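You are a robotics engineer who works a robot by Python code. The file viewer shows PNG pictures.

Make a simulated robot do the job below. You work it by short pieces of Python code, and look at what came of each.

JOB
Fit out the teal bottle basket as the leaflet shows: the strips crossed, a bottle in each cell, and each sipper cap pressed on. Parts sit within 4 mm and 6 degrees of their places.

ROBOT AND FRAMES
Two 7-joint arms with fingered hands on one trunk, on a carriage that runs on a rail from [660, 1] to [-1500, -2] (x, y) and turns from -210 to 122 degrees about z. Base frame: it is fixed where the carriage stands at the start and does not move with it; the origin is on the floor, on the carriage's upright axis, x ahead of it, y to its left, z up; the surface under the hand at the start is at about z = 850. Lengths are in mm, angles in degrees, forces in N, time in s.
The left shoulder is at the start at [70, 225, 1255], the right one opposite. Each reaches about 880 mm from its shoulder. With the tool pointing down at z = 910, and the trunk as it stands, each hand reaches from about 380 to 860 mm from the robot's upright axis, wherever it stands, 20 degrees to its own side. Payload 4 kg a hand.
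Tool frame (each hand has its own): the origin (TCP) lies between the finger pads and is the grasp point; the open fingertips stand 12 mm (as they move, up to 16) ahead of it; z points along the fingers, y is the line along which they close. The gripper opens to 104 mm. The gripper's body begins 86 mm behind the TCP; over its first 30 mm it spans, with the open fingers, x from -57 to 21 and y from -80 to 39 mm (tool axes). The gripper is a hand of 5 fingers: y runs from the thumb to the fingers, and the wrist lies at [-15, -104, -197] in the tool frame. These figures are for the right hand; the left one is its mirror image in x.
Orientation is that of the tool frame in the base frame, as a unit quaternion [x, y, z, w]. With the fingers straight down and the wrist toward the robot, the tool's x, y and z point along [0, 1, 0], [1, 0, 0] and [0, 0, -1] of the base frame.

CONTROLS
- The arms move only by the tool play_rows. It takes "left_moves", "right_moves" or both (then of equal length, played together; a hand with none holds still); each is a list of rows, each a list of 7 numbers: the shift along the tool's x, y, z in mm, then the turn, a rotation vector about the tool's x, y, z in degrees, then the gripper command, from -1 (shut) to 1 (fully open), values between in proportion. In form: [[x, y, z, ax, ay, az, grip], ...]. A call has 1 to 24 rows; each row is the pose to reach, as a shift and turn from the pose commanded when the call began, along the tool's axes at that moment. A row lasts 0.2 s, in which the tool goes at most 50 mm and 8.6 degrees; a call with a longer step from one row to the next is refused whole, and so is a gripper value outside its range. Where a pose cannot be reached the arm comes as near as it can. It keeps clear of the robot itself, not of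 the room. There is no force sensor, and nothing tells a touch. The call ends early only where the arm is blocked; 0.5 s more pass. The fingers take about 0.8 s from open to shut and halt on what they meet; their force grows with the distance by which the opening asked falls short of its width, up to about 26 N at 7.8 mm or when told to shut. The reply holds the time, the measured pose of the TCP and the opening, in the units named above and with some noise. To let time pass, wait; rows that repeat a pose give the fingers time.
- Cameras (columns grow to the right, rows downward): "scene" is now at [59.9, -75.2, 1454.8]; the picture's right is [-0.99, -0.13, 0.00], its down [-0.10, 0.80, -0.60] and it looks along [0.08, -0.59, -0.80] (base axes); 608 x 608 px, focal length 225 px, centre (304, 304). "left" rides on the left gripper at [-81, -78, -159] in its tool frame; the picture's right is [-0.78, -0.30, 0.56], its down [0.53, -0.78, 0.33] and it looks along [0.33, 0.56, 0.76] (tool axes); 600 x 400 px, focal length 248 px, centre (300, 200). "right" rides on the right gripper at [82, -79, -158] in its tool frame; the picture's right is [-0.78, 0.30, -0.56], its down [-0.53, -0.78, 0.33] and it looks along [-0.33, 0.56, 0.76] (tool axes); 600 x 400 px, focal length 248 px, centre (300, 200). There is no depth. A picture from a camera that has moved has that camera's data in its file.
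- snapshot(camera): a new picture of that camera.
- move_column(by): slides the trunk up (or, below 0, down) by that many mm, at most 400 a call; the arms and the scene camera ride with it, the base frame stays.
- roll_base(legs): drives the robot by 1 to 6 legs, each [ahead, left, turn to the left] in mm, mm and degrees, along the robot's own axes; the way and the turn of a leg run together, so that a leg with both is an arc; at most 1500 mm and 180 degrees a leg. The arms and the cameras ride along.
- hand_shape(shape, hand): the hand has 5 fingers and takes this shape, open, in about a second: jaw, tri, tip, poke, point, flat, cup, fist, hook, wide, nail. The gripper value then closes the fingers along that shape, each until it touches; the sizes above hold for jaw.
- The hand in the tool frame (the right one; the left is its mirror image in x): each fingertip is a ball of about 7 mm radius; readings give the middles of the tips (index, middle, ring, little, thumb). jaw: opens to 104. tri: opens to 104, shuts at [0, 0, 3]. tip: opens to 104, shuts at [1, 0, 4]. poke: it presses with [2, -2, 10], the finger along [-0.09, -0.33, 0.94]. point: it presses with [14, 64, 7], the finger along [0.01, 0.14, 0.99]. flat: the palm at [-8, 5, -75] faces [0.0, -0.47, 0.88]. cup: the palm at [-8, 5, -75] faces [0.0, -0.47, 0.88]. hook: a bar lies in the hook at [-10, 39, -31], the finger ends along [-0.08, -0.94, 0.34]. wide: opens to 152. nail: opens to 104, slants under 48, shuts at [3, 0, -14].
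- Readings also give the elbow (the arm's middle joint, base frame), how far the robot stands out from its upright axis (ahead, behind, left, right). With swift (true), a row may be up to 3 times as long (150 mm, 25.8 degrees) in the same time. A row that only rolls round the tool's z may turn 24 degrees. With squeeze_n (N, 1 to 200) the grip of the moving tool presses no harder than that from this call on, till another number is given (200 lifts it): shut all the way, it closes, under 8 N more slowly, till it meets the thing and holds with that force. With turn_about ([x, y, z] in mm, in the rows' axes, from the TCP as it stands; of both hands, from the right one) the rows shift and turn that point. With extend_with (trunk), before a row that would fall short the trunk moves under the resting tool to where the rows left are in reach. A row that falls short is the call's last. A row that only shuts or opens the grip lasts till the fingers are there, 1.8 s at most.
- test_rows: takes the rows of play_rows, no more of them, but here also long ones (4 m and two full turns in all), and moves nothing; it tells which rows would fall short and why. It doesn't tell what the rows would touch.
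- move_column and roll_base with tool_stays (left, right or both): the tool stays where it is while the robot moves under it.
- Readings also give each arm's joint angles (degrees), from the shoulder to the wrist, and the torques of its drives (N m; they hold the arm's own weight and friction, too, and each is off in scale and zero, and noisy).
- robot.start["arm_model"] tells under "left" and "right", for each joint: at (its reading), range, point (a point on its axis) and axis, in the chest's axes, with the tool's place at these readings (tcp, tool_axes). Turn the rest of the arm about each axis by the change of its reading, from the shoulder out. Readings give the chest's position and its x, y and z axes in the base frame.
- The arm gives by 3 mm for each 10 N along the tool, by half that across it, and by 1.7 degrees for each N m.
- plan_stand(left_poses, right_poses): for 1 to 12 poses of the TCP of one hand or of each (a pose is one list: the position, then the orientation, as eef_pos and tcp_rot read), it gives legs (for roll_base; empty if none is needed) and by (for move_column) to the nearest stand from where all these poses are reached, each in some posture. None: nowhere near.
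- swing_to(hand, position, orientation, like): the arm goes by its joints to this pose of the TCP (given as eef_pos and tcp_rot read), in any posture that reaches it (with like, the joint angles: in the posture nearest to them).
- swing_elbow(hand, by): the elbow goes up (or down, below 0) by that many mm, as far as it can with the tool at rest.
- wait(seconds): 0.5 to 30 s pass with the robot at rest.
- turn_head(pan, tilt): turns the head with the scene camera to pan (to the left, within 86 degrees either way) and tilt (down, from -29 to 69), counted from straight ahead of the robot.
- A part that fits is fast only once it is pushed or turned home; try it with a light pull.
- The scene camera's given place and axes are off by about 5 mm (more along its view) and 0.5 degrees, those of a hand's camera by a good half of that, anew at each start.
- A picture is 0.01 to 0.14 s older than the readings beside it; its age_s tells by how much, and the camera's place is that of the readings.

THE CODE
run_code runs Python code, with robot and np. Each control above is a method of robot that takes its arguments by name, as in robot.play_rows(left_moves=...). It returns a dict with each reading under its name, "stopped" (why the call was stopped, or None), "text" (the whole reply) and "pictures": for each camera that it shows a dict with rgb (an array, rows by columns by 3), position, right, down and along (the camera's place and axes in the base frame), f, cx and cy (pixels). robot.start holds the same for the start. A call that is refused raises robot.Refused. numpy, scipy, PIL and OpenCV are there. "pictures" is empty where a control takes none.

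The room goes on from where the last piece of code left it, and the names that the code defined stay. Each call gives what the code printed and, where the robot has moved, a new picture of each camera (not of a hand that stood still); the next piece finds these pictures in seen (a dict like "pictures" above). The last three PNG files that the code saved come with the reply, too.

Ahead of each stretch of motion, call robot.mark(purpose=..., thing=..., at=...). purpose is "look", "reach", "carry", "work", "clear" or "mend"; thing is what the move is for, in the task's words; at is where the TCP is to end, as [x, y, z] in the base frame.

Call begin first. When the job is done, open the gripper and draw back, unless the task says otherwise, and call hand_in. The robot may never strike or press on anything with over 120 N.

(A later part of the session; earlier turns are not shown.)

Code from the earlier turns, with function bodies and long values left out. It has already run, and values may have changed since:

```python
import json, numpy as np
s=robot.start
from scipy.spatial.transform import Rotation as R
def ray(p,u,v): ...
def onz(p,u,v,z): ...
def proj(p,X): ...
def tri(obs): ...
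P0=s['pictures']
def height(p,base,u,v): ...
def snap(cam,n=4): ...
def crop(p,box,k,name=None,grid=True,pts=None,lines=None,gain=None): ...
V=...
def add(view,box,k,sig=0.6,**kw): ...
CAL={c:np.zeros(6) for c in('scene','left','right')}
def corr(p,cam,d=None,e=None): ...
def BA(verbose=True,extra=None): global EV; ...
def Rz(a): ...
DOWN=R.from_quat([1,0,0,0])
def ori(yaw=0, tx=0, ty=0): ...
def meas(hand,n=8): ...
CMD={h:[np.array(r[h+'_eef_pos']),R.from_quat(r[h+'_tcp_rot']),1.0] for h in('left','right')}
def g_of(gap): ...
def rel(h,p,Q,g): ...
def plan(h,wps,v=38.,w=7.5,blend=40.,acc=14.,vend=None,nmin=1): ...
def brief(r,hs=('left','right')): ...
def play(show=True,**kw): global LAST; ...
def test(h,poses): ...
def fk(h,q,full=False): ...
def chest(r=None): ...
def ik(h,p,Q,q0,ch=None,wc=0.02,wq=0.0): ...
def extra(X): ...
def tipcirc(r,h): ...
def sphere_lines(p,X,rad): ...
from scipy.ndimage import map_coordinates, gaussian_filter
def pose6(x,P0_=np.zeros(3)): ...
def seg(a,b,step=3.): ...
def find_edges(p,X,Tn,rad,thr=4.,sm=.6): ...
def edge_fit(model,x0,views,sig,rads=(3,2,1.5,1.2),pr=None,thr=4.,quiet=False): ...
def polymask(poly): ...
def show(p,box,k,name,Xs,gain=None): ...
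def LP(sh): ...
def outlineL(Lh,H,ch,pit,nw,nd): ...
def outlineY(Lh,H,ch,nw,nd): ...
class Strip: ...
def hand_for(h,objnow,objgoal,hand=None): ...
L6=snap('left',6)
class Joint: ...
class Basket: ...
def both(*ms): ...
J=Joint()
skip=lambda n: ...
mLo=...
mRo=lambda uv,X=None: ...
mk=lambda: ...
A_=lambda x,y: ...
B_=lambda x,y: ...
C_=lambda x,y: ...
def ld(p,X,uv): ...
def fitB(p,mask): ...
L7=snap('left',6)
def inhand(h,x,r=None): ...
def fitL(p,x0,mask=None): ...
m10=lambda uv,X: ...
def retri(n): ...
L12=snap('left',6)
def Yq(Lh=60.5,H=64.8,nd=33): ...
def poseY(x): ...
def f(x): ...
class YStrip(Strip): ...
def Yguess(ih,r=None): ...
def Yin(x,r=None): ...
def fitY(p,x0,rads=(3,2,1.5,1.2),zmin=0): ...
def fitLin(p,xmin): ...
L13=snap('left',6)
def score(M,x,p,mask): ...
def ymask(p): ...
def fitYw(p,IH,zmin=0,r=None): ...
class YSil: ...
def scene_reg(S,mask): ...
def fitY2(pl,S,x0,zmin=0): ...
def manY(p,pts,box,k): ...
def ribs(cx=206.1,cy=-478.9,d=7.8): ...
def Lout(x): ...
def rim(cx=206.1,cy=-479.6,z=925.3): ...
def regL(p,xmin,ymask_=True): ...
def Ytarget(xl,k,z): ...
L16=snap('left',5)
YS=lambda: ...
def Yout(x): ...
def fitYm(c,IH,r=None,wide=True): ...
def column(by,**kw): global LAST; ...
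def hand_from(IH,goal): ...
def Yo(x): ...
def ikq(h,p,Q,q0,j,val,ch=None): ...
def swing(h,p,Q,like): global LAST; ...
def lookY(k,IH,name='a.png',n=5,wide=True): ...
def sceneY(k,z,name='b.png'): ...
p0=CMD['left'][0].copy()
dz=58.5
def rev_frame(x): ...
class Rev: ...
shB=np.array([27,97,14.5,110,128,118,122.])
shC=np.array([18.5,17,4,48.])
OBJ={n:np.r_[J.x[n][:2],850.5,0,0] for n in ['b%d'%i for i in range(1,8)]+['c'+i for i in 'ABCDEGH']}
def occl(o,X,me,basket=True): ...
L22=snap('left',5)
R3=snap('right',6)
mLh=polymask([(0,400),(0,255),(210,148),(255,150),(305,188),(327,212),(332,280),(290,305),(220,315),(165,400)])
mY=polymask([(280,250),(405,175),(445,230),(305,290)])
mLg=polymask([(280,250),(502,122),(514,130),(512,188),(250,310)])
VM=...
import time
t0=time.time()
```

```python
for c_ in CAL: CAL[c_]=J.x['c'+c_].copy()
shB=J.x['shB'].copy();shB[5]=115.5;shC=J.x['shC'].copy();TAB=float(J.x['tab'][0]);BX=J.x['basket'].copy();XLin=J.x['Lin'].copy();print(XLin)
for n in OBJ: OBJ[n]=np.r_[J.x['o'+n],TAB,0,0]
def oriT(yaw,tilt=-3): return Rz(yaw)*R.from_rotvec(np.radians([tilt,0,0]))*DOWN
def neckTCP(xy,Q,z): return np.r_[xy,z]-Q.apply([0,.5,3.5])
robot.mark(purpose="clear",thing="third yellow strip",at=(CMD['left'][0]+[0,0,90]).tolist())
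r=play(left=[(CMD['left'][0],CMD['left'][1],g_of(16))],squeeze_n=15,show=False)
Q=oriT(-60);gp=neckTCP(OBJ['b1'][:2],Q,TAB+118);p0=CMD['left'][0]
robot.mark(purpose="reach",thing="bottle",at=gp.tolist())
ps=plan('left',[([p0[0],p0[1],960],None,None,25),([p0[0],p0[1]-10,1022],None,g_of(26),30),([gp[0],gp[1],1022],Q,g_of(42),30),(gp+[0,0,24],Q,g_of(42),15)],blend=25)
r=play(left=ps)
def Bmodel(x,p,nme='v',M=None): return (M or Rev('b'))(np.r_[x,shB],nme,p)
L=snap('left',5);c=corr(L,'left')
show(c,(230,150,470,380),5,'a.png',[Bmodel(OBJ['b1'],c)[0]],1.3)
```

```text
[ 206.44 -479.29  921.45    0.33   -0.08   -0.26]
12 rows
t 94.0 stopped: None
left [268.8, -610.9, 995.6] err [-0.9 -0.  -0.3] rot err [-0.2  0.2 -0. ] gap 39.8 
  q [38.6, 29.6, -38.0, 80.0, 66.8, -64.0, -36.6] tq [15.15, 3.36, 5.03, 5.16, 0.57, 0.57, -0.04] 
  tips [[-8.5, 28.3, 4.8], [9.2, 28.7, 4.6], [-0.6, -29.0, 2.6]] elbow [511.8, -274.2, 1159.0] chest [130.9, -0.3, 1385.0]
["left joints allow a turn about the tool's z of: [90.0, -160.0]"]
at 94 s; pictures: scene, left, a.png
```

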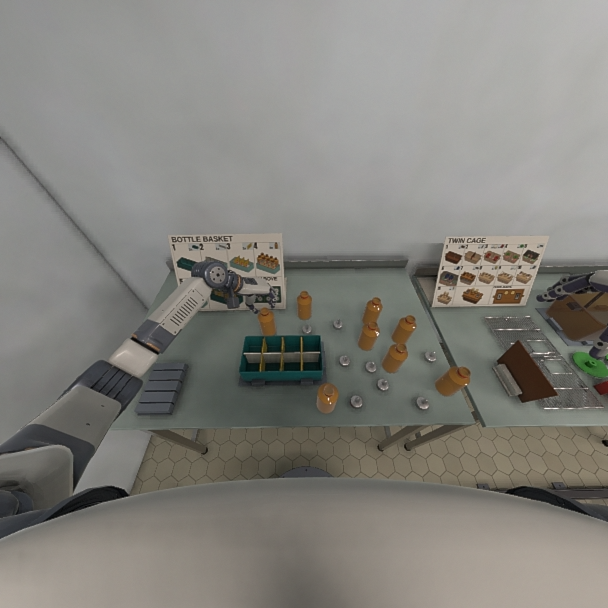

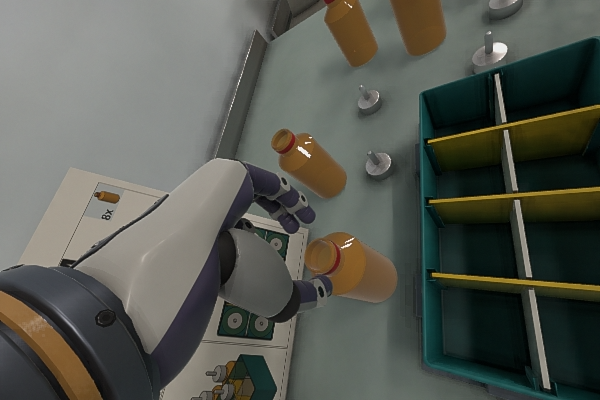

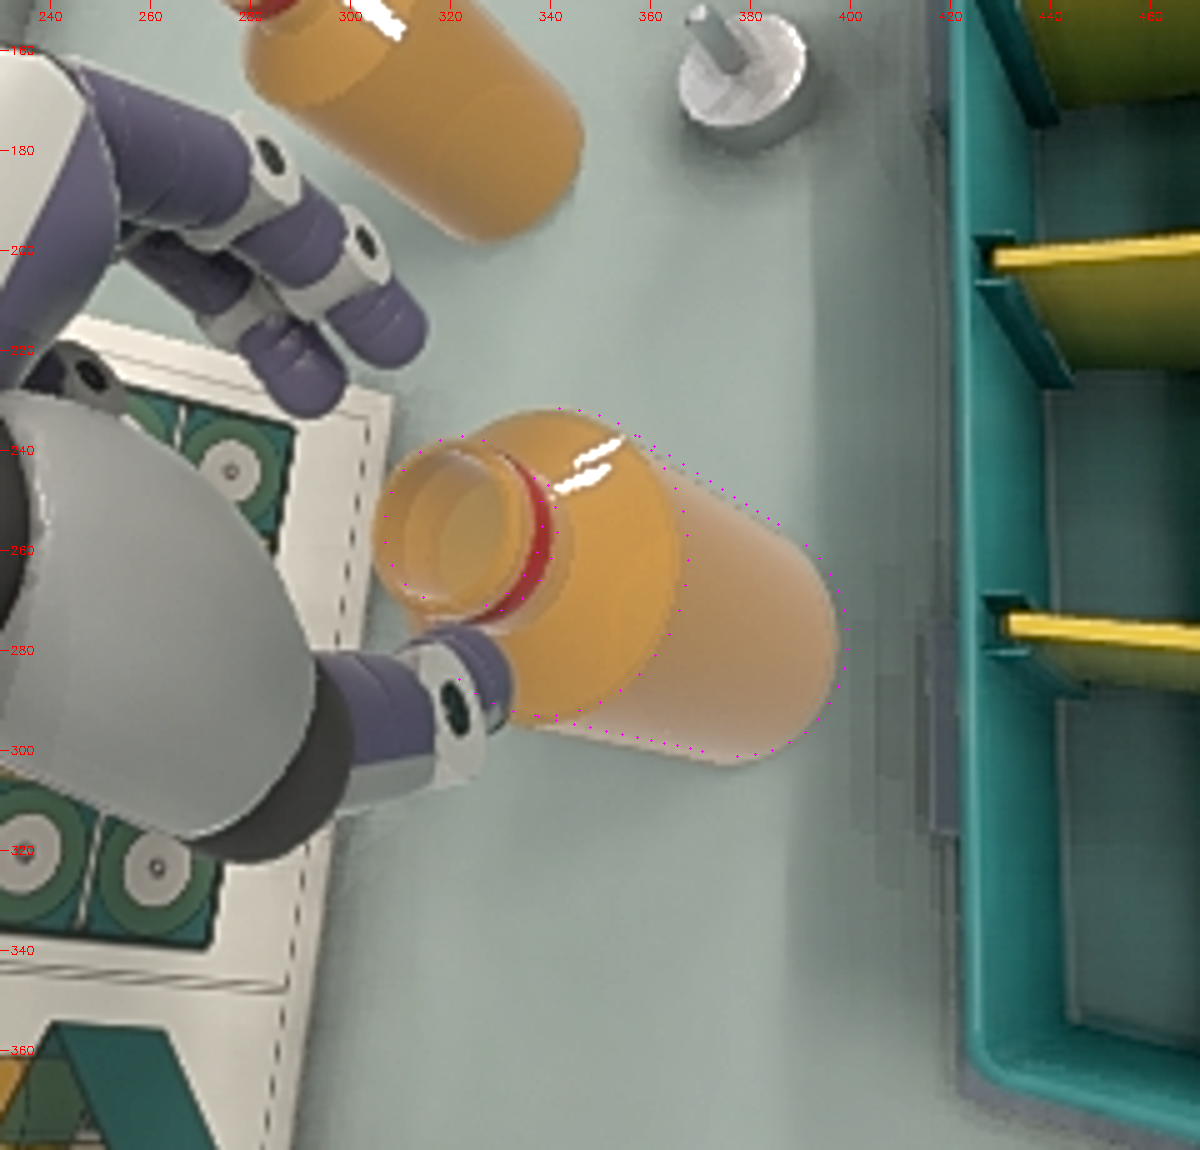

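```python
GR=dict(c=np.array([206.3,-479.4]),Ly=0.,Yx=np.array([-63.2,.5,64.2]),zs=922.,zr=924.9,a=127.8,b=63.5)
def grid_pts(G,step=4.):
    X=[];T=[]
    def S(a,b):
        x,t=seg(a,b,step);X.append(x);T.append(t)
    xs=[-117,*G['Yx'],117]
    for sd in(-1.5,1.5):
        for i in range(4): S([xs[i]+5,G['Ly']+sd,G['zs']],[xs[i+1]-5,G['Ly']+sd,G['zs']])
        for x in G['Yx']: S([x+sd,-54,G['zs']],[x+sd,54,G['zs']])
    return np.vstack(X),np.vstack(T)
def grid_model(x,nme,p,G=None):
    X,T=grid_pts(G or GR);Q=Rz(x[3]);return np.r_[(G or GR)['c']+x[:2],x[2]]+Q.apply(X),Q.apply(T)
def handmask(h,kind='b'):
    P=np.array([(0,400),(0,255),(210,148),(255,150),(305,188),(324,205),(326,232),(300,245),(300,258),(325,262),(337,285),(330,312),(290,330),(220,320),(165,400)])
    if h=='right': P=np.c_[600-P[:,0],P[:,1]]
    return polymask(P)
def regG(c,h,me=None,rng=5,quiet=False):
    hm=handmask(h);mk_=lambda uv,X:hm(uv,X)&occl(c['position'],X,me,False)
    X,Tn=grid_model(np.zeros(4),'',c);uv=proj(c,X);ok=mk_(uv,X)&(uv[:,0]>5)&(uv[:,0]<595)&(uv[:,1]>5)&(uv[:,1]<395)&((X-c['position'])@c['along']>30);X=X[ok];Tn=Tn[ok]
    im=gaussian_filter(c['rgb'].astype(float),(.8,.8,0));gy,gx=np.gradient(im[...,:2].mean(2))
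    t=proj(c,X+Tn*.5)-proj(c,X);t/=np.linalg.norm(t,axis=1)[:,None];best=(-1,)
    for dx in np.arange(-rng,rng+.1,.5):
        for dy in np.arange(-rng,rng+.1,.5):
            uv=proj(c,X+[dx,dy,0])-.5;cc=[uv[:,1],uv[:,0]]
            sc=np.sqrt(abs(map_coordinates(gx,cc,order=1)*t[:,1]-map_coordinates(gy,cc,order=1)*t[:,0])).sum()
            if sc>best[0]: best=(sc,dx,dy)
    return edge_fit(grid_model,[best[1],best[2],0,0],{'g':(c,mk_,1)},[3,3,.7,.5],rads=(1.5,1.2,1),quiet=quiet)
def fitObj(c,h,n,x0=None,sig=(5,5,.5,.01,.01),rads=(4,3,2,1.5),basket=True,extra=None):
    M=Rev(n[0],2.);sh=shB if n[0]=='b' else shC;hm=handmask(h);x0=OBJ[n] if x0 is None else x0
    mdl=lambda x,nme,p:M(np.r_[x,sh],nme,p)
    x=edge_fit(mdl,x0,{'o':(c,lambda uv,X:hm(uv,X)&occl(c['position'],X,n,basket)&(extra(uv,X) if extra else True),1)},sig,rads=rads);return x,mdl(x,'o',c)[0]
xb,XB=fitObj(c,'left','b1');print(xb,xb-OBJ['b1'])
g=regG(c,'left');print(g)
def gm2(x,nme,p): return grid_model(x[:4],nme,p,dict(GR,Yx=x[4:7]))
hm=handmask('left')
x=edge_fit(gm2,np.r_[g,GR['Yx']],{'g':(c,hm,1)},[.01,3,1,.5,2,2,2],rads=(1.5,1.2));print(x)
xb2=edge_fit(Basket(),BX+np.r_[g[:2],np.zeros(5)],{'g':(c,hm,1)},[3,3,1,.5,.01,.01,.01],rads=(2,1.2));print(xb2)
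show(c,(300,20,600,400),3,'a.png',[XB,gm2(x,'',c)[0],Basket()(xb2,'g',c)[0]],1.3)
```

```text
o 97 of 111 median |res| 0.36
[ 270.74 -612.65  850.54   -0.     -0.  ] [ 1.66 -1.44  0.07 -0.   -0.  ]
g 235 of 254 median |res| 0.24
[1.24 0.46 0.54 0.07]
g 235 of 254 median |res| 0.19
[  1.24   0.5    0.16   0.07 -63.54   0.47  64.11]
g 82 of 152 median |res| 0.24
[ 208.03 -478.68  924.24    0.03  127.8    63.5     0.14]
at 94 s; pictures: a.png
```

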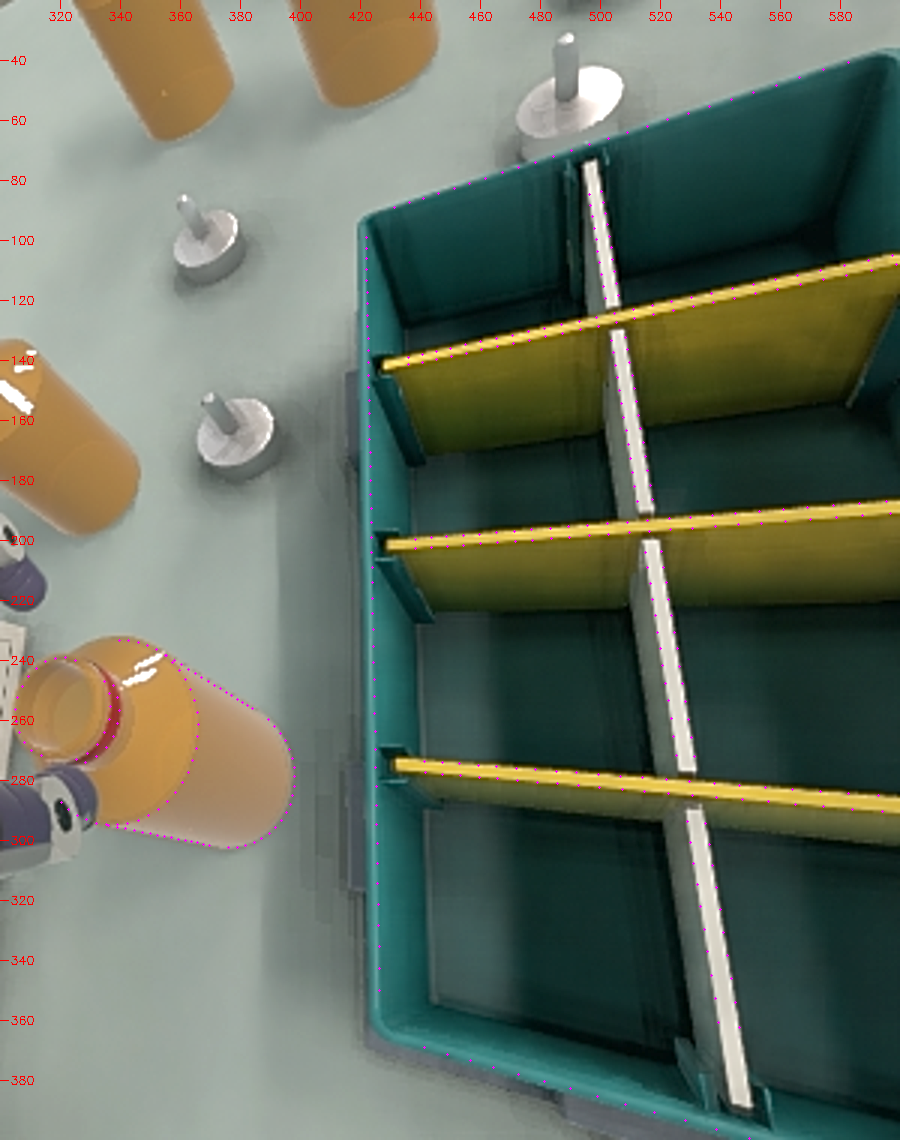

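```python
GR['c']=np.array([207.3,-479.2]);GR['Yx']=np.array([-63.85,.1,63.8])
CT={}
for h,sg in(('left',-1),('right',1)):
    p=P0[h];Q=R.from_quat(s[h+'_tcp_rot']);CT[h]=(np.array([sg*81.4,-78.3,-158.6]),Q.inv()*R.from_matrix(np.array([p['right'],p['down'],p['along']]).T))
def tcp_seen(L,h):
    Q=R.from_matrix(np.array([L['right'],L['down'],L['along']]).T)*CT[h][1].inv();return np.array(L['position'])-Q.apply(CT[h][0]),Q
def cell(i,j,g=np.zeros(4)): return GR['c']+g[:2]+Rz(g[3]).apply([(-95.6,-31.9,31.9,95.6)[i],(31.75,-31.75)[j],0])[:2]
tp,tQ=tcp_seen(L,'left');print(tp,CMD['left'][0])
gp=neckTCP(xb[:2],Q:=CMD['left'][1],TAB+118);gp[:2]+=(CMD['left'][0]-tp)[:2];print(gp)
r=play(left=plan('left',[(gp+[0,0,14],None,None,10),(gp,None,None,10)],blend=3),show=False)
r=play(left=[(gp,Q,-1)],squeeze_n=15)
L=snap('left',4);c=corr(L,'left');xb,XB=fitObj(c,'left','b1',xb,(3,3,1,2,2));print(xb)
show(c,(250,150,450,340),6,'a.png',[XB],1.3)
```

```text
[ 269.2  -611.77  997.34] [ 269.67 -610.87  995.94]
[ 271.8  -611.41  971.94]
1 rows
t 96.2 stopped: None
left [270.8, -611.8, 970.8] err [-1.  -0.4 -1.1] rot err [-0.2  0.2 -0. ] gap 21.7 
  q [37.3, 28.9, -38.2, 77.2, 67.1, -61.7, -39.6] tq [14.39, 4.0, 4.85, 4.83, 0.51, 0.51, -0.04] 
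  tips [[-8.9, 17.1, 4.1], [8.9, 17.4, 4.2], [-0.9, -21.5, 3.5]] elbow [505.2, -274.5, 1153.5] chest [130.8, -0.4, 1385.0]
["left joints allow a turn about the tool's z of: [80.0, -200.0]"]
o 87 of 123 median |res| 0.24
[ 270.73 -611.6   854.1    -1.38    1.71]
at 96 s; pictures: scene, left, a.png
```

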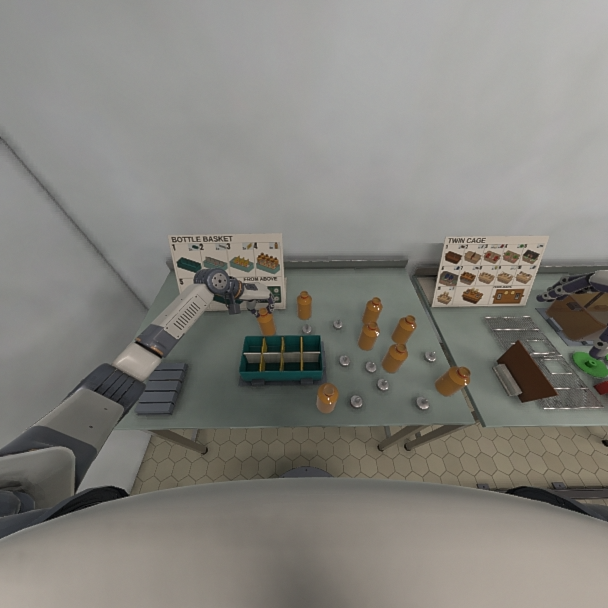

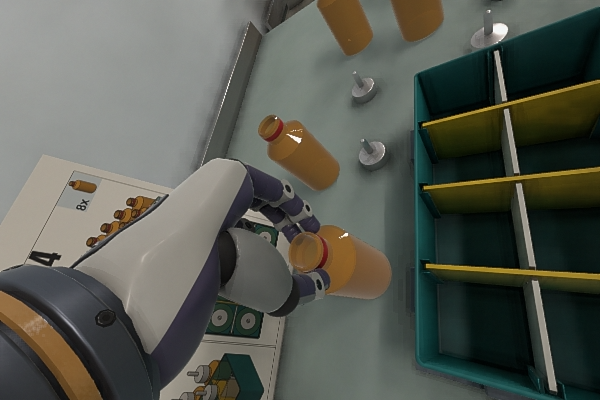

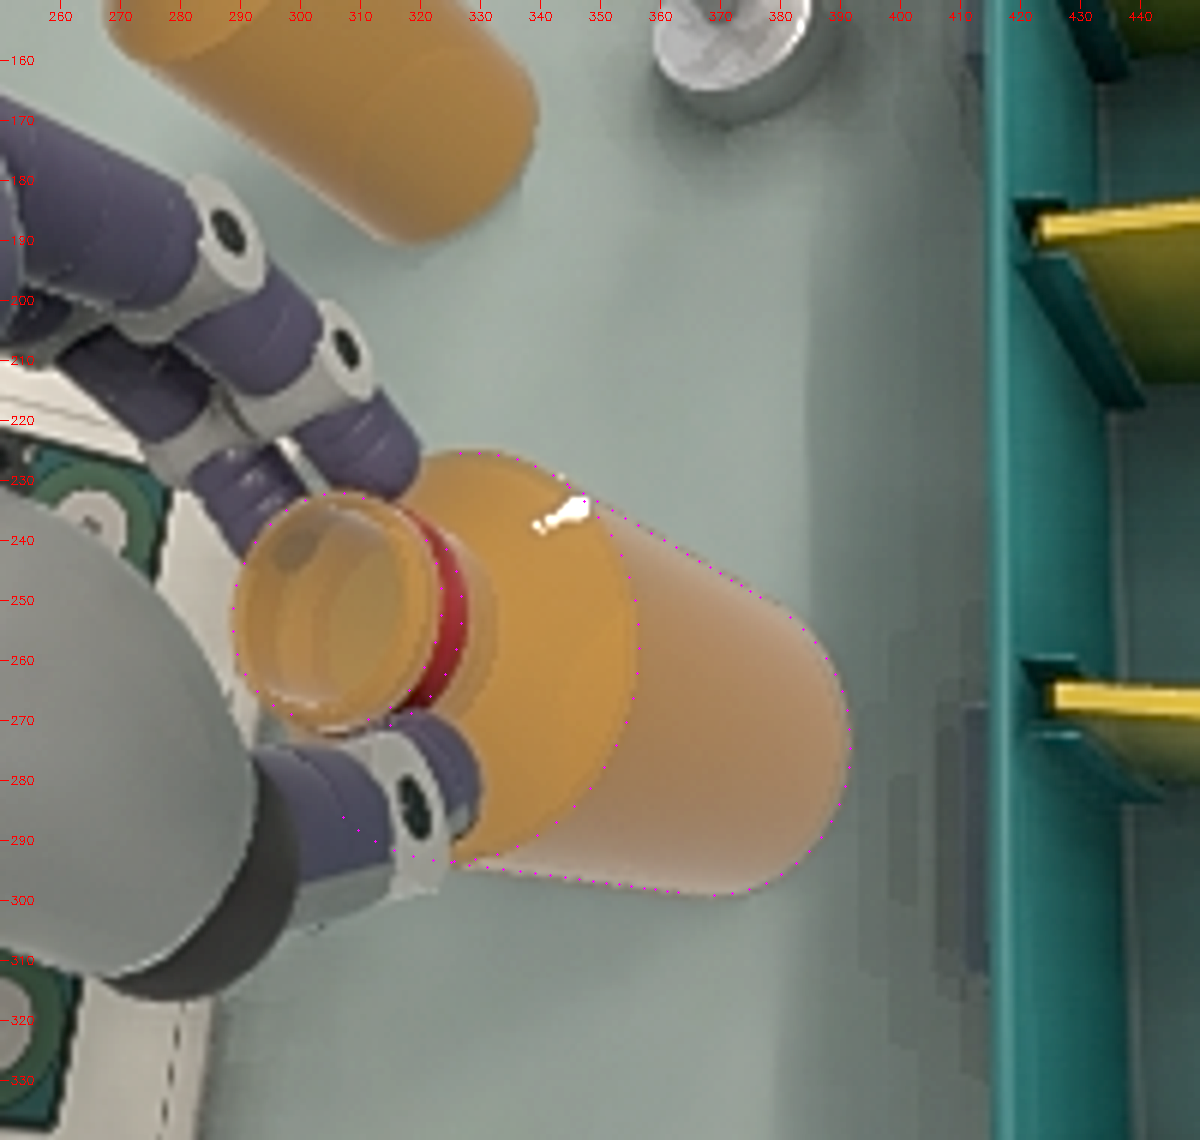

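```python
def fitObj(c,h,n,x0=None,sig=(5,5,.5,.01,.01),rads=(4,3,2,1.5),basket=True,extra=None,quiet=False,pr=None):
    M=Rev(n[0],2.);sh=shB if n[0]=='b' else shC;hm=handmask(h);x0=OBJ[n] if x0 is None else x0
    def mdl(x,nme,p):
        s_=sh.copy();s_[0]+=x[5];s_[2]+=x[6];return M(np.r_[x[:5],s_],nme,p)
    x=edge_fit(mdl,np.r_[x0[:5],0,0],{'o':(c,lambda uv,X:hm(uv,X)&occl(c['position'],X,n,basket)&(extra(uv,X) if extra else True),1)},np.r_[sig,.4,.4],rads=rads,quiet=quiet,pr=None if pr is None else np.r_[pr,0,0])
    if not quiet: print('  dR',x[5:])
    return x[:5],mdl(x,'o',c)[0]
def to_hand(x,L,h):
    tp,tQ=tcp_seen(L,h);t,Q=rev_frame(x);return tQ.inv().apply(t-tp),tQ.inv().apply(Q.apply([0,0,1.]))
def from_hand(ih,tp,tQ):
    a=tQ.apply(ih[1]);return np.r_[tp+tQ.apply(ih[0]),np.degrees(-a[1]),np.degrees(a[0])]
def hand_to(h,ih,base,Qnom):
    """hand pose that stands the held thing upright with its base at base"""
    a=Qnom.apply(ih[1]);ax=np.cross(a,[0,0,1.]);Q=R.from_rotvec(ax/max(np.linalg.norm(ax),1e-9)*np.arcsin(np.linalg.norm(ax)))*Qnom
    return np.array(base)-Q.apply(ih[0]),Q
xb,XB=fitObj(c,'left','b1',np.r_[xb[:2],TAB,0,0],(3,3,.3,2,2));print(xb)
ih=to_hand(xb,L,'left');print(ih)
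pH,QH=hand_to('left',ih,np.r_[cell(3,1),933],oriT(-60));p0=CMD['left'][0]
robot.mark(purpose="carry",thing="bottle",at=(pH-[0,0,75]).tolist())
r=play(left=plan('left',[([p0[0],p0[1],pH[2]+10],None,None,25),(pH+[0,0,10],QH,None,30),(pH,QH,None,10)],blend=18))
def lookB(h,n,ih,ij,name='a.png',rads=(5,3,2,1.5),basket=False,extra=None):
    L=snap(h,5);c=corr(L,h);tp,tQ=tcp_seen(L,h);x0=from_hand(ih,tp,tQ);OBJ[n]=x0
    x,X=fitObj(c,h,n,x0,(4,4,.4,2,2),rads,basket,extra);OBJ[n]=x;g=regG(c,h);ih2=to_hand(x,L,h)
    print('bottle',x,'grid',g,'\nbase off',(x[:2]-cell(*ij,g)).round(1),'z',(x[2]-g[2]).round(1),'in hand',ih2[0],ih2[1],'cam-cmd',tp-CMD[h][0])
    uv=proj(c,x[:3]+[0,0,60]);box=(uv[0]-110,uv[1]-100,uv[0]+110,uv[1]+100)
    show(c,tuple(int(b) for b in box),5,name,[X,grid_model(g,'',c)[0]],1.4)
    return x,g,ih2,(tp,tQ)
x,g,ih,tps=lookB('left','b1',ih,(3,1))
```

```text
o 86 of 123 median |res| 0.2
  dR [0.65 0.91]
[ 270.13 -613.29  850.54   -0.92    1.78]
(array([  0.72,  -5.67, 122.8 ]), array([ 0.  ,  0.02, -1.  ]))
10 rows
t 98.7 stopped: None
left [299.7, -511.5, 1056.5] err [-0.3 -0.1  0.6] rot err [-0.  -0.1  0.2] gap 20.9 
  q [29.7, 44.2, -33.0, 108.1, 67.7, -70.0, -22.0] tq [11.53, 6.65, 6.0, 4.45, 0.48, 0.65, 0.05] 
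  tips [[-9.9, 15.6, 4.2], [9.3, 17.8, 3.7], [0.4, -19.6, 3.1]] elbow [579.4, -217.0, 1174.0] chest [130.9, -0.7, 1385.0]
["left joints allow a turn about the tool's z of: [170.0, -100.0]"]
o 83 of 120 median |res| 0.15
  dR [0.96 1.02]
g 246 of 254 median |res| 0.23
bottle [ 303.88 -514.9   934.21   -1.09   -1.52] grid [-0.2   1.75  0.84 -0.  ] 
base off [ 1.2 -5.7] z 933.4 in hand [  4.76  -5.14 122.76] [-0.03  0.04 -1.  ] cam-cmd [-0.21 -0.27  1.16]
at 99 s; pictures: scene, left, a.png
```

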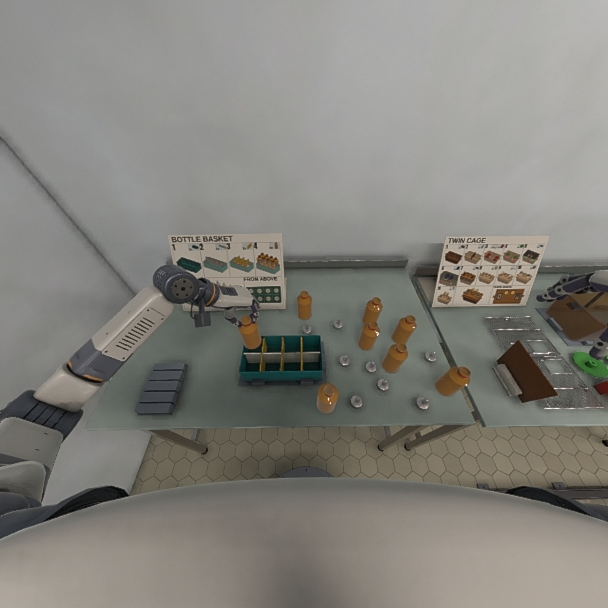

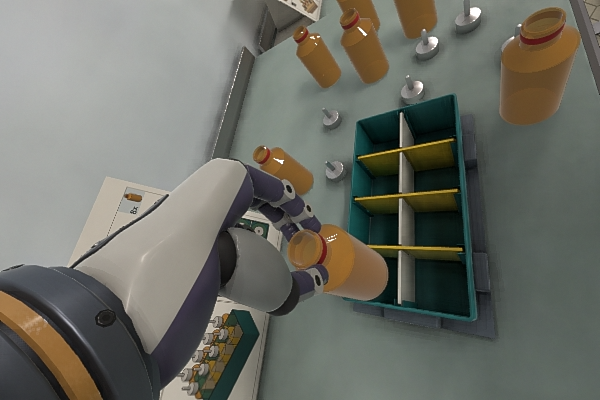

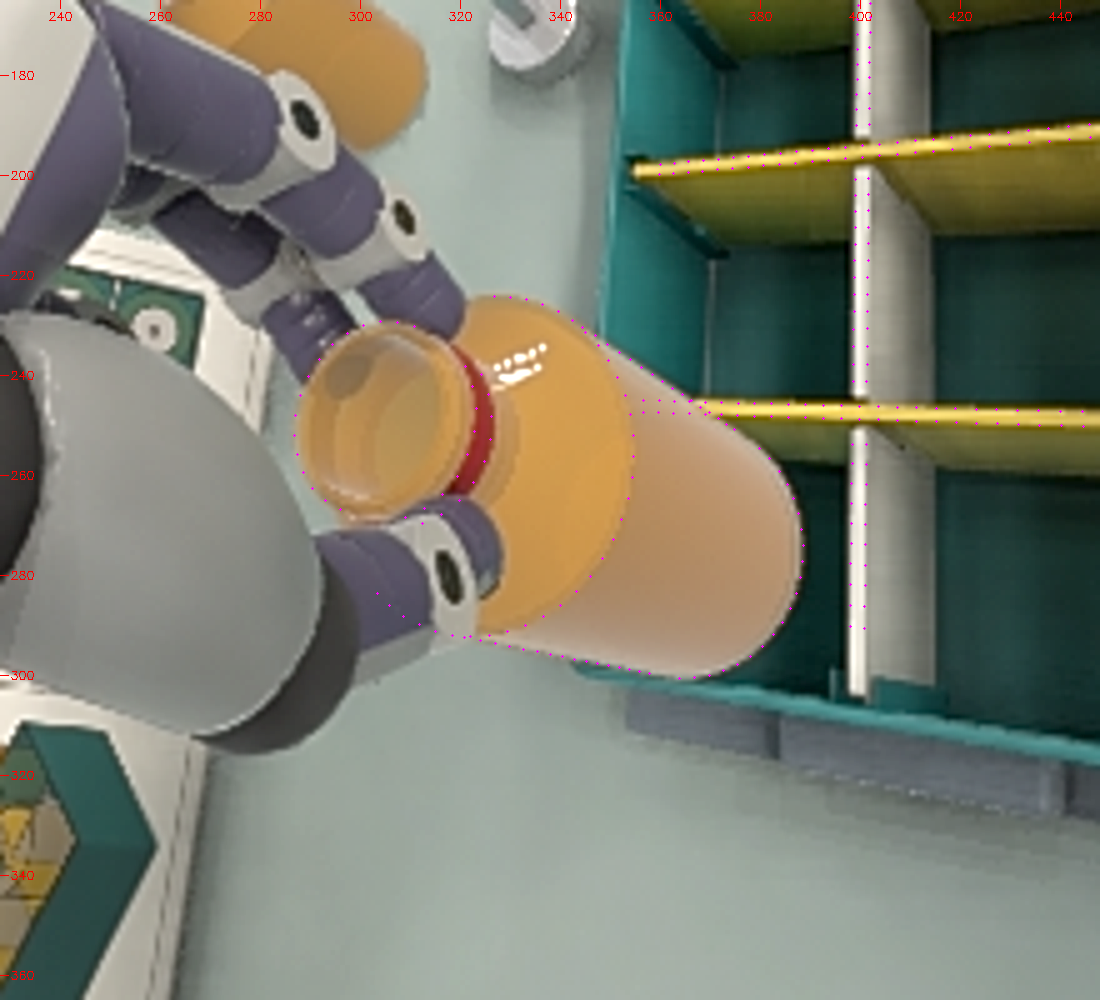

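```python
shB[0]=28.7;shB[2]=14.5
def correct(h,ih,tps,base):
    """commanded pose that brings the thing, as seen, upright to base"""
    tp,tQ=tps;p,Q=hand_to(h,ih,base,tQ);D=Q*tQ.inv();return CMD[h][0]+(p-tp),D*CMD[h][1]
pH,QH=correct('left',ih,tps,np.r_[cell(3,1,g),928+g[2]])
r=play(left=plan('left',[(pH,QH,None,10)],nmin=2))
x,g,ih,tps=lookB('left','b1',ih,(3,1))
def sceneB(n,x,name='b.png'):
    S=snap('scene',8);c=corr(S,'scene');ok=lambda uv,X:occl(c['position'],X,None,False)
    g=edge_fit(lambda x,nme,p:(lambda a:(a[0]+x,a[1]))(Basket()(BX+[1.3,.4,0,0,0,0,0],'s',p)),np.zeros(3),{'s':(c,lambda uv,X:ok(uv,X)&(X[:,1]>-500),1)},[2,2,.2],rads=(1.5,1.2),quiet=True)
    c['position']=c['position']-g;M=Rev('b',1.5);mdl=lambda x,nme,p:M(np.r_[x[:5],shB+np.r_[x[5],np.zeros(6)]],nme,p)
    y=edge_fit(mdl,np.r_[x,-.7],{'s':(c,lambda uv,X:(X[:,2]<x[2]+90)&occl(c['position'],X,n,False),1)},[3,3,.3,1,1,.5],rads=(1.5,1.2))
    print('scene: basket',g,'bottle',y);uv=proj(c,x[:3]+[0,0,50]);show(c,(int(uv[0]-35),int(uv[1]-35),int(uv[0]+35),int(uv[1]+35)),14,name,[mdl(y,'s',c)[0],grid_model(np.zeros(4),'',c)[0]],1.4);return y
y=sceneB('b1',x-np.r_[g[:3],0,0]);print(y[:2]-cell(3,1))
```

```text
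2 rows
t 99.3 stopped: None
left [302.1, -508.2, 1051.1] err [ 0.  -0.1  0.5] rot err [-0.1  0.   0.2] gap 20.9 
  q [28.5, 44.5, -32.3, 107.4, 69.7, -69.1, -23.0] tq [11.56, 6.72, 6.15, 4.31, 0.5, 0.72, -0.01] 
  tips [[-9.9, 15.6, 4.2], [9.3, 17.8, 3.7], [0.4, -19.6, 3.1]] elbow [583.8, -212.0, 1172.4] chest [131.0, -0.5, 1385.0]
["left joints allow a turn about the tool's z of: [170.0, -100.0]"]
o 83 of 119 median |res| 0.14
  dR [0.41 0.53]
g 239 of 254 median |res| 0.25
bottle [ 302.55 -509.13  928.62    0.47    0.02] grid [0.77 2.08 0.13 0.01] 
base off [-1.1 -0.3] z 928.5 in hand [  3.85  -5.43 122.76] [-0.02  0.04 -1.  ] cam-cmd [-0.3  -0.92  0.93]
s 32 of 55 median |res| 0.19
scene: basket [ 0.06  0.09 -0.01] bottle [ 300.5  -510.68  928.48    0.09    1.54   -1.71]
[-2.4   0.27]
at 99 s; pictures: scene, left, a.png, b.png
```

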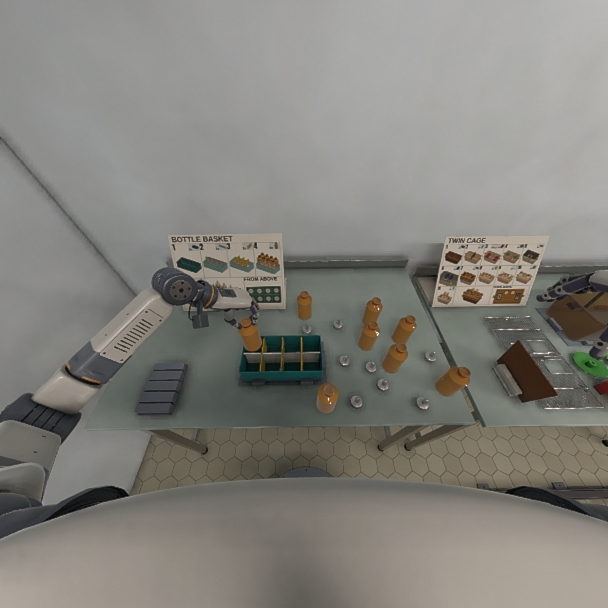

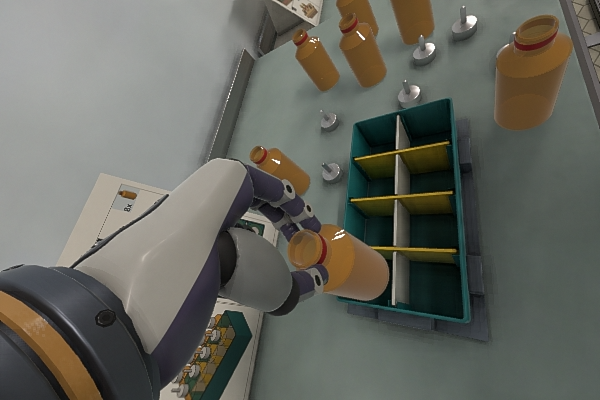

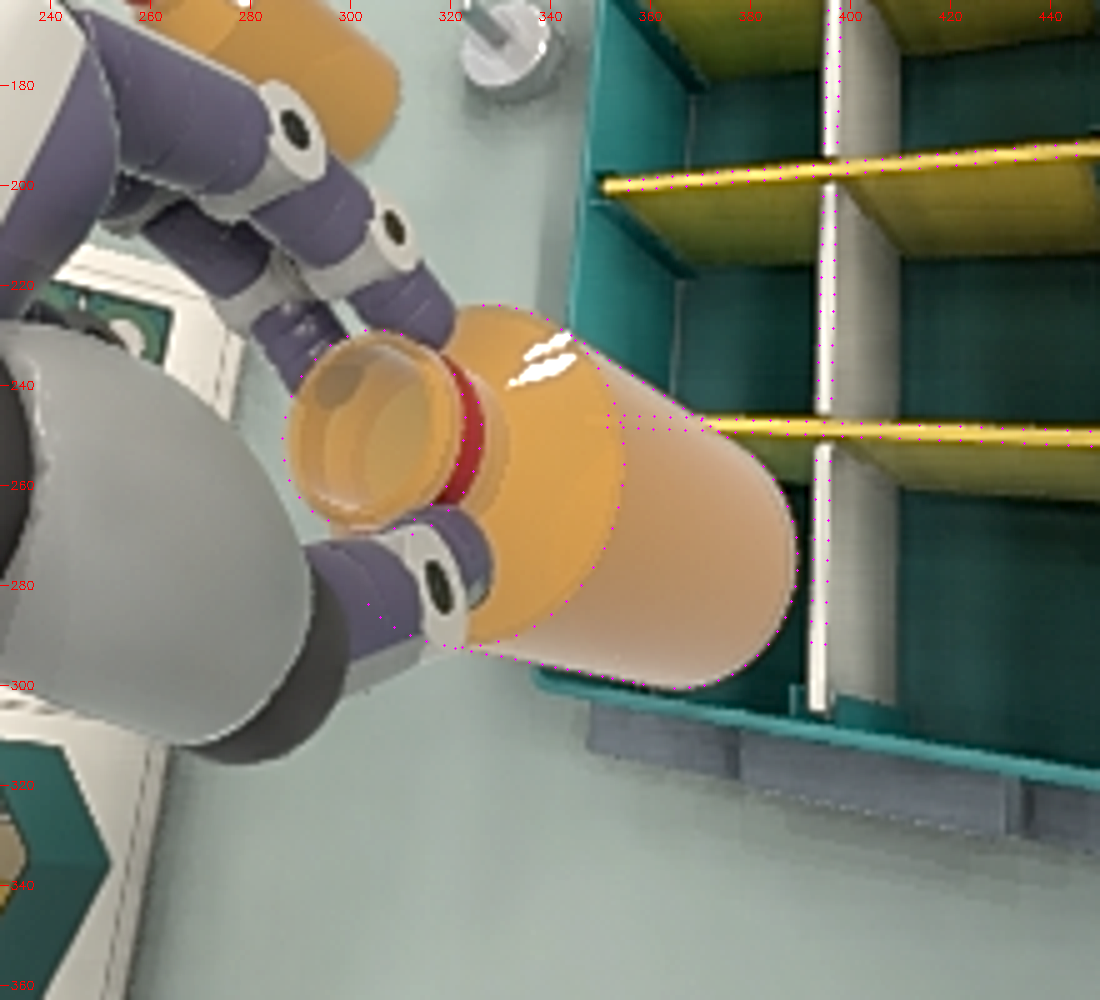

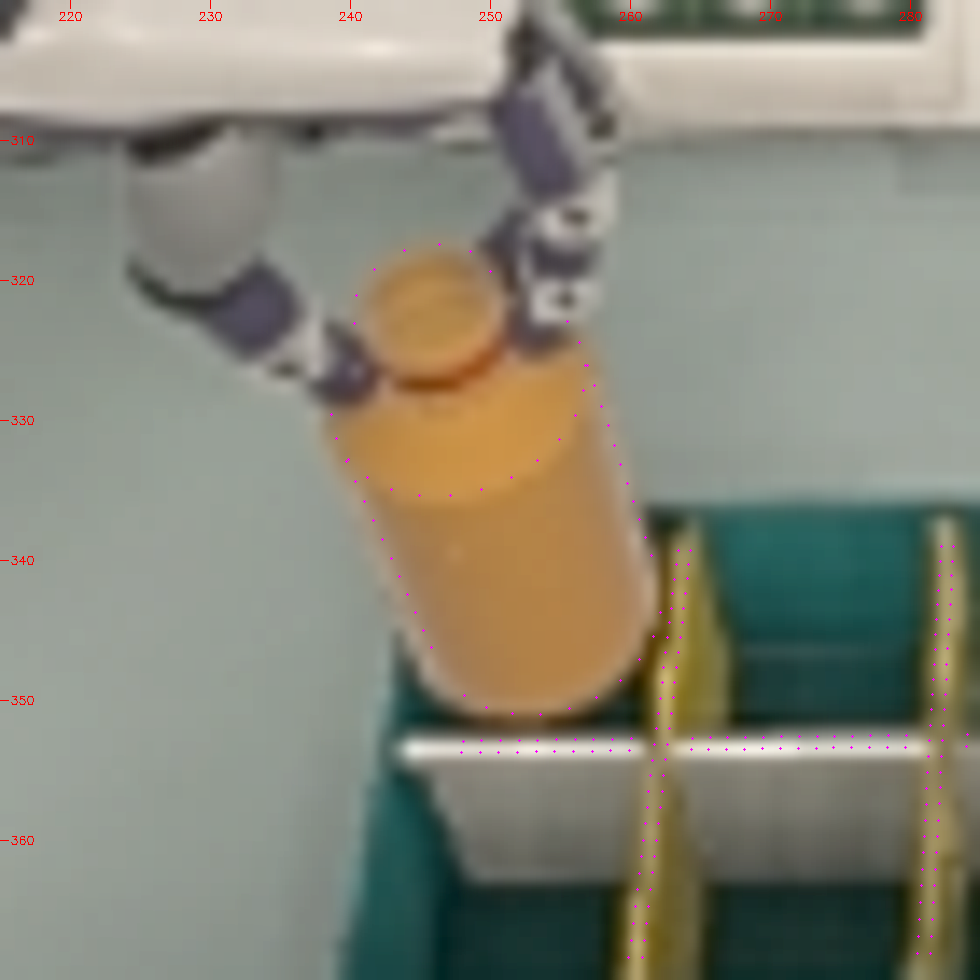

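```python
p1=CMD['left'][0]+[1.0,.1,0]
r=play(left=plan('left',[(p1-[0,0,2],None,None,5),(p1-[0,0,14],None,None,6)],blend=1))
x,g,ih,tps=lookB('left','b1',ih,(3,1),extra=lambda uv,X:X[:,2]>926)
```

```text
3 rows
t 100.3 stopped: None
left [302.7, -507.9, 1037.2] err [-0.4  0.1  0.6] rot err [-0.2 -0.   0.2] gap 20.9 
  q [27.3, 44.3, -32.7, 106.1, 69.2, -67.5, -24.5] tq [10.96, 6.02, 5.66, 3.89, 0.37, 0.64, -0.02] 
  tips [[-9.9, 15.6, 4.2], [9.3, 17.8, 3.7], [0.4, -19.6, 3.1]] elbow [584.8, -206.4, 1167.6] chest [130.9, -0.5, 1385.0]
["left joints allow a turn about the tool's z of: [170.0, -120.0]"]
o 60 of 119 median |res| 0.18
  dR [0.24 0.35]
g 238 of 254 median |res| 0.24
bottle [ 304.7  -509.47  915.41    0.5    -0.08] grid [ 0.87  0.77  0.73 -0.11] 
base off [1.  0.9] z 914.7 in hand [  3.66  -5.59 122.71] [-0.02  0.04 -1.  ] cam-cmd [ 0.66 -1.63  1.67]
at 100 s; pictures: scene, left, a.png
```

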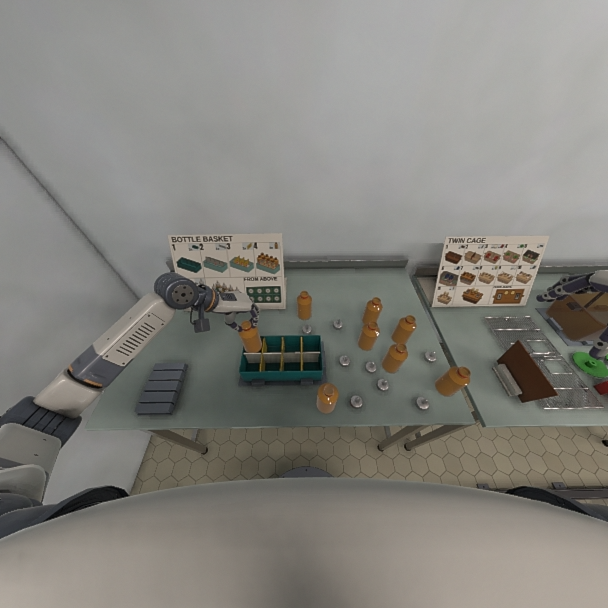

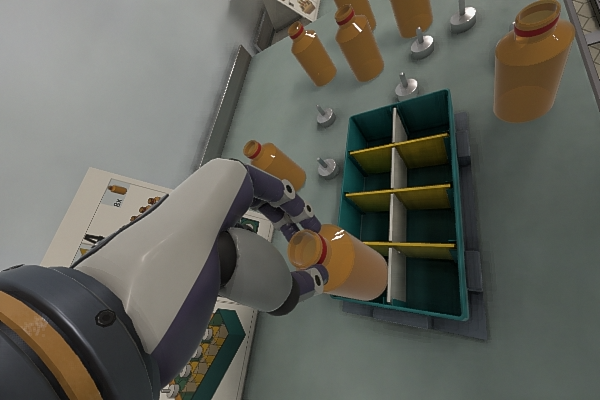

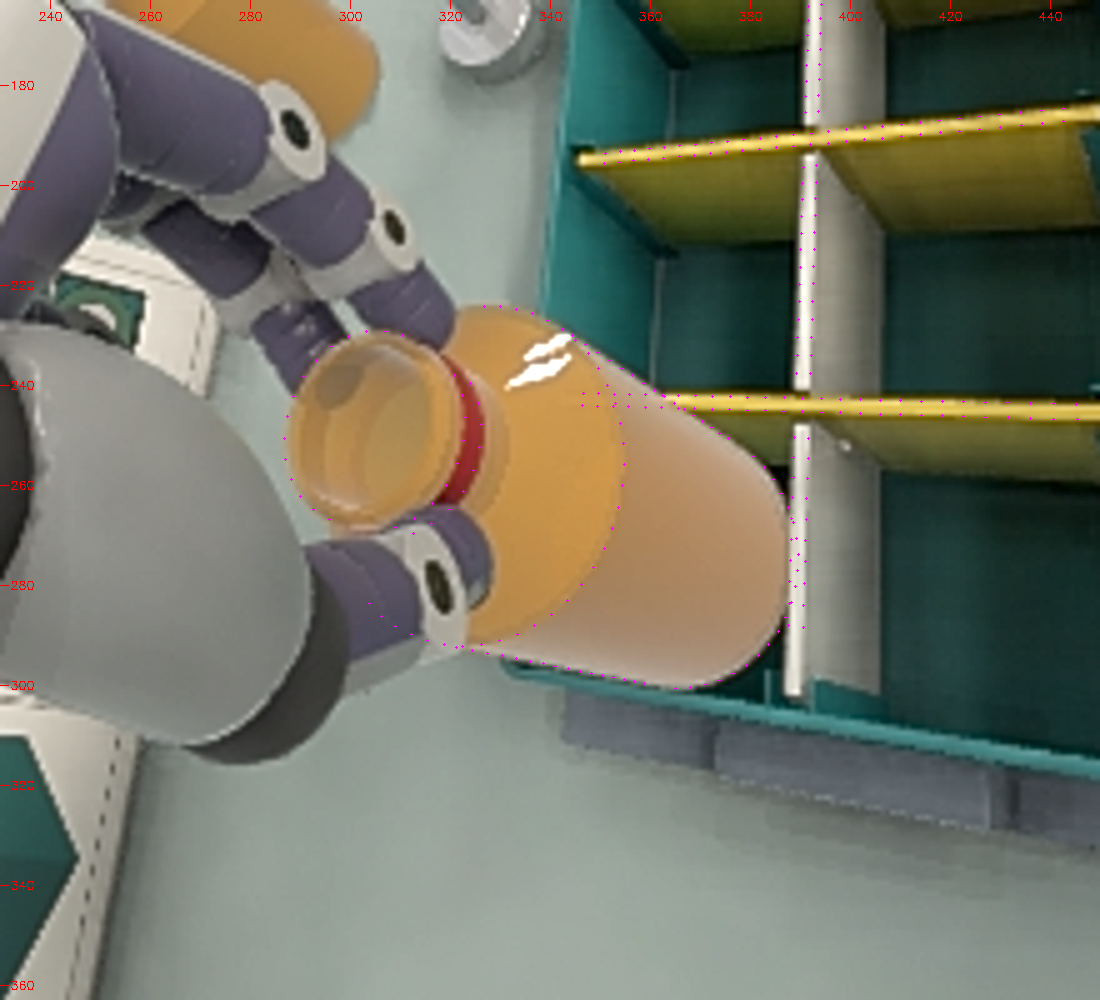

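```python
FLOOR=857.3
p0=CMD['left'][0].copy();dz=x[2]-g[2]-FLOOR
r=play(left=plan('left',[(p0+[-.4,-.4,-dz+8],None,None,14),(p0+[-.5,-.5,-dz],None,None,5)]))
La=snap('left',3)
robot.mark(purpose="clear",thing="bottle",at=(CMD['left'][0]+[0,0,35]).tolist())
r=play(left=[(CMD['left'][0],CMD['left'][1],g_of(42))])
Lb=snap('left',5);c=corr(Lb,'left');OBJ['b1']=np.r_[cell(3,1),FLOOR,0,0]
xb,XB=fitObj(c,'left','b1',OBJ['b1'],(3,3,.3,.01,.01),basket=False,extra=lambda uv,X:X[:,2]>926);g=regG(c,'left');print(xb,g,xb[:2]-cell(3,1,g))
crop(La,(250,170,450,330),6,'a.png',gain=1.4);show(c,(250,170,450,330),6,'b.png',[XB],1.4)
```

```text
6 rows
t 101.9 stopped: None
left [302.5, -507.1, 979.6] err [-0.1  1.4  0.4] rot err [-0.2 -0.   0.2] gap 20.9 
  q [23.3, 42.2, -34.7, 100.6, 67.1, -61.5, -29.9] tq [11.37, 6.48, 5.71, 5.18, 0.48, 0.57, 0.04] 
  tips [[-9.9, 15.6, 4.2], [9.3, 17.8, 3.7], [0.9, -20.9, 2.9]] elbow [574.4, -193.4, 1153.6] chest [130.9, -0.5, 1385.0]
["left joints allow a turn about the tool's z of: [160.0, -140.0]"]
1 rows
t 103.4 stopped: None
left [301.6, -507.9, 979.5] err [-1.   0.6  0.3] rot err [-0.2 -0.   0.2] gap 42.0 
  q [23.4, 42.2, -34.7, 100.7, 67.2, -61.6, -29.8] tq [10.78, 6.58, 5.7, 4.94, 0.5, 0.53, 0.03] 
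  tips [[-9.5, 27.9, 4.1], [9.9, 27.8, 3.1], [-0.9, -28.7, 3.2]] elbow [574.4, -193.4, 1153.6] chest [130.9, -0.4, 1385.0]
["left joints allow a turn about the tool's z of: [160.0, -140.0]"]
o 39 of 119 median |res| 0.14
  dR [ 0.51 -1.77]
g 241 of 254 median |res| 0.14
[ 303.43 -507.44  857.31   -0.     -0.  ] [0.02 2.89 0.53 0.02] [0.49 0.58]
at 103 s; pictures: scene, left, a.png, b.png
```

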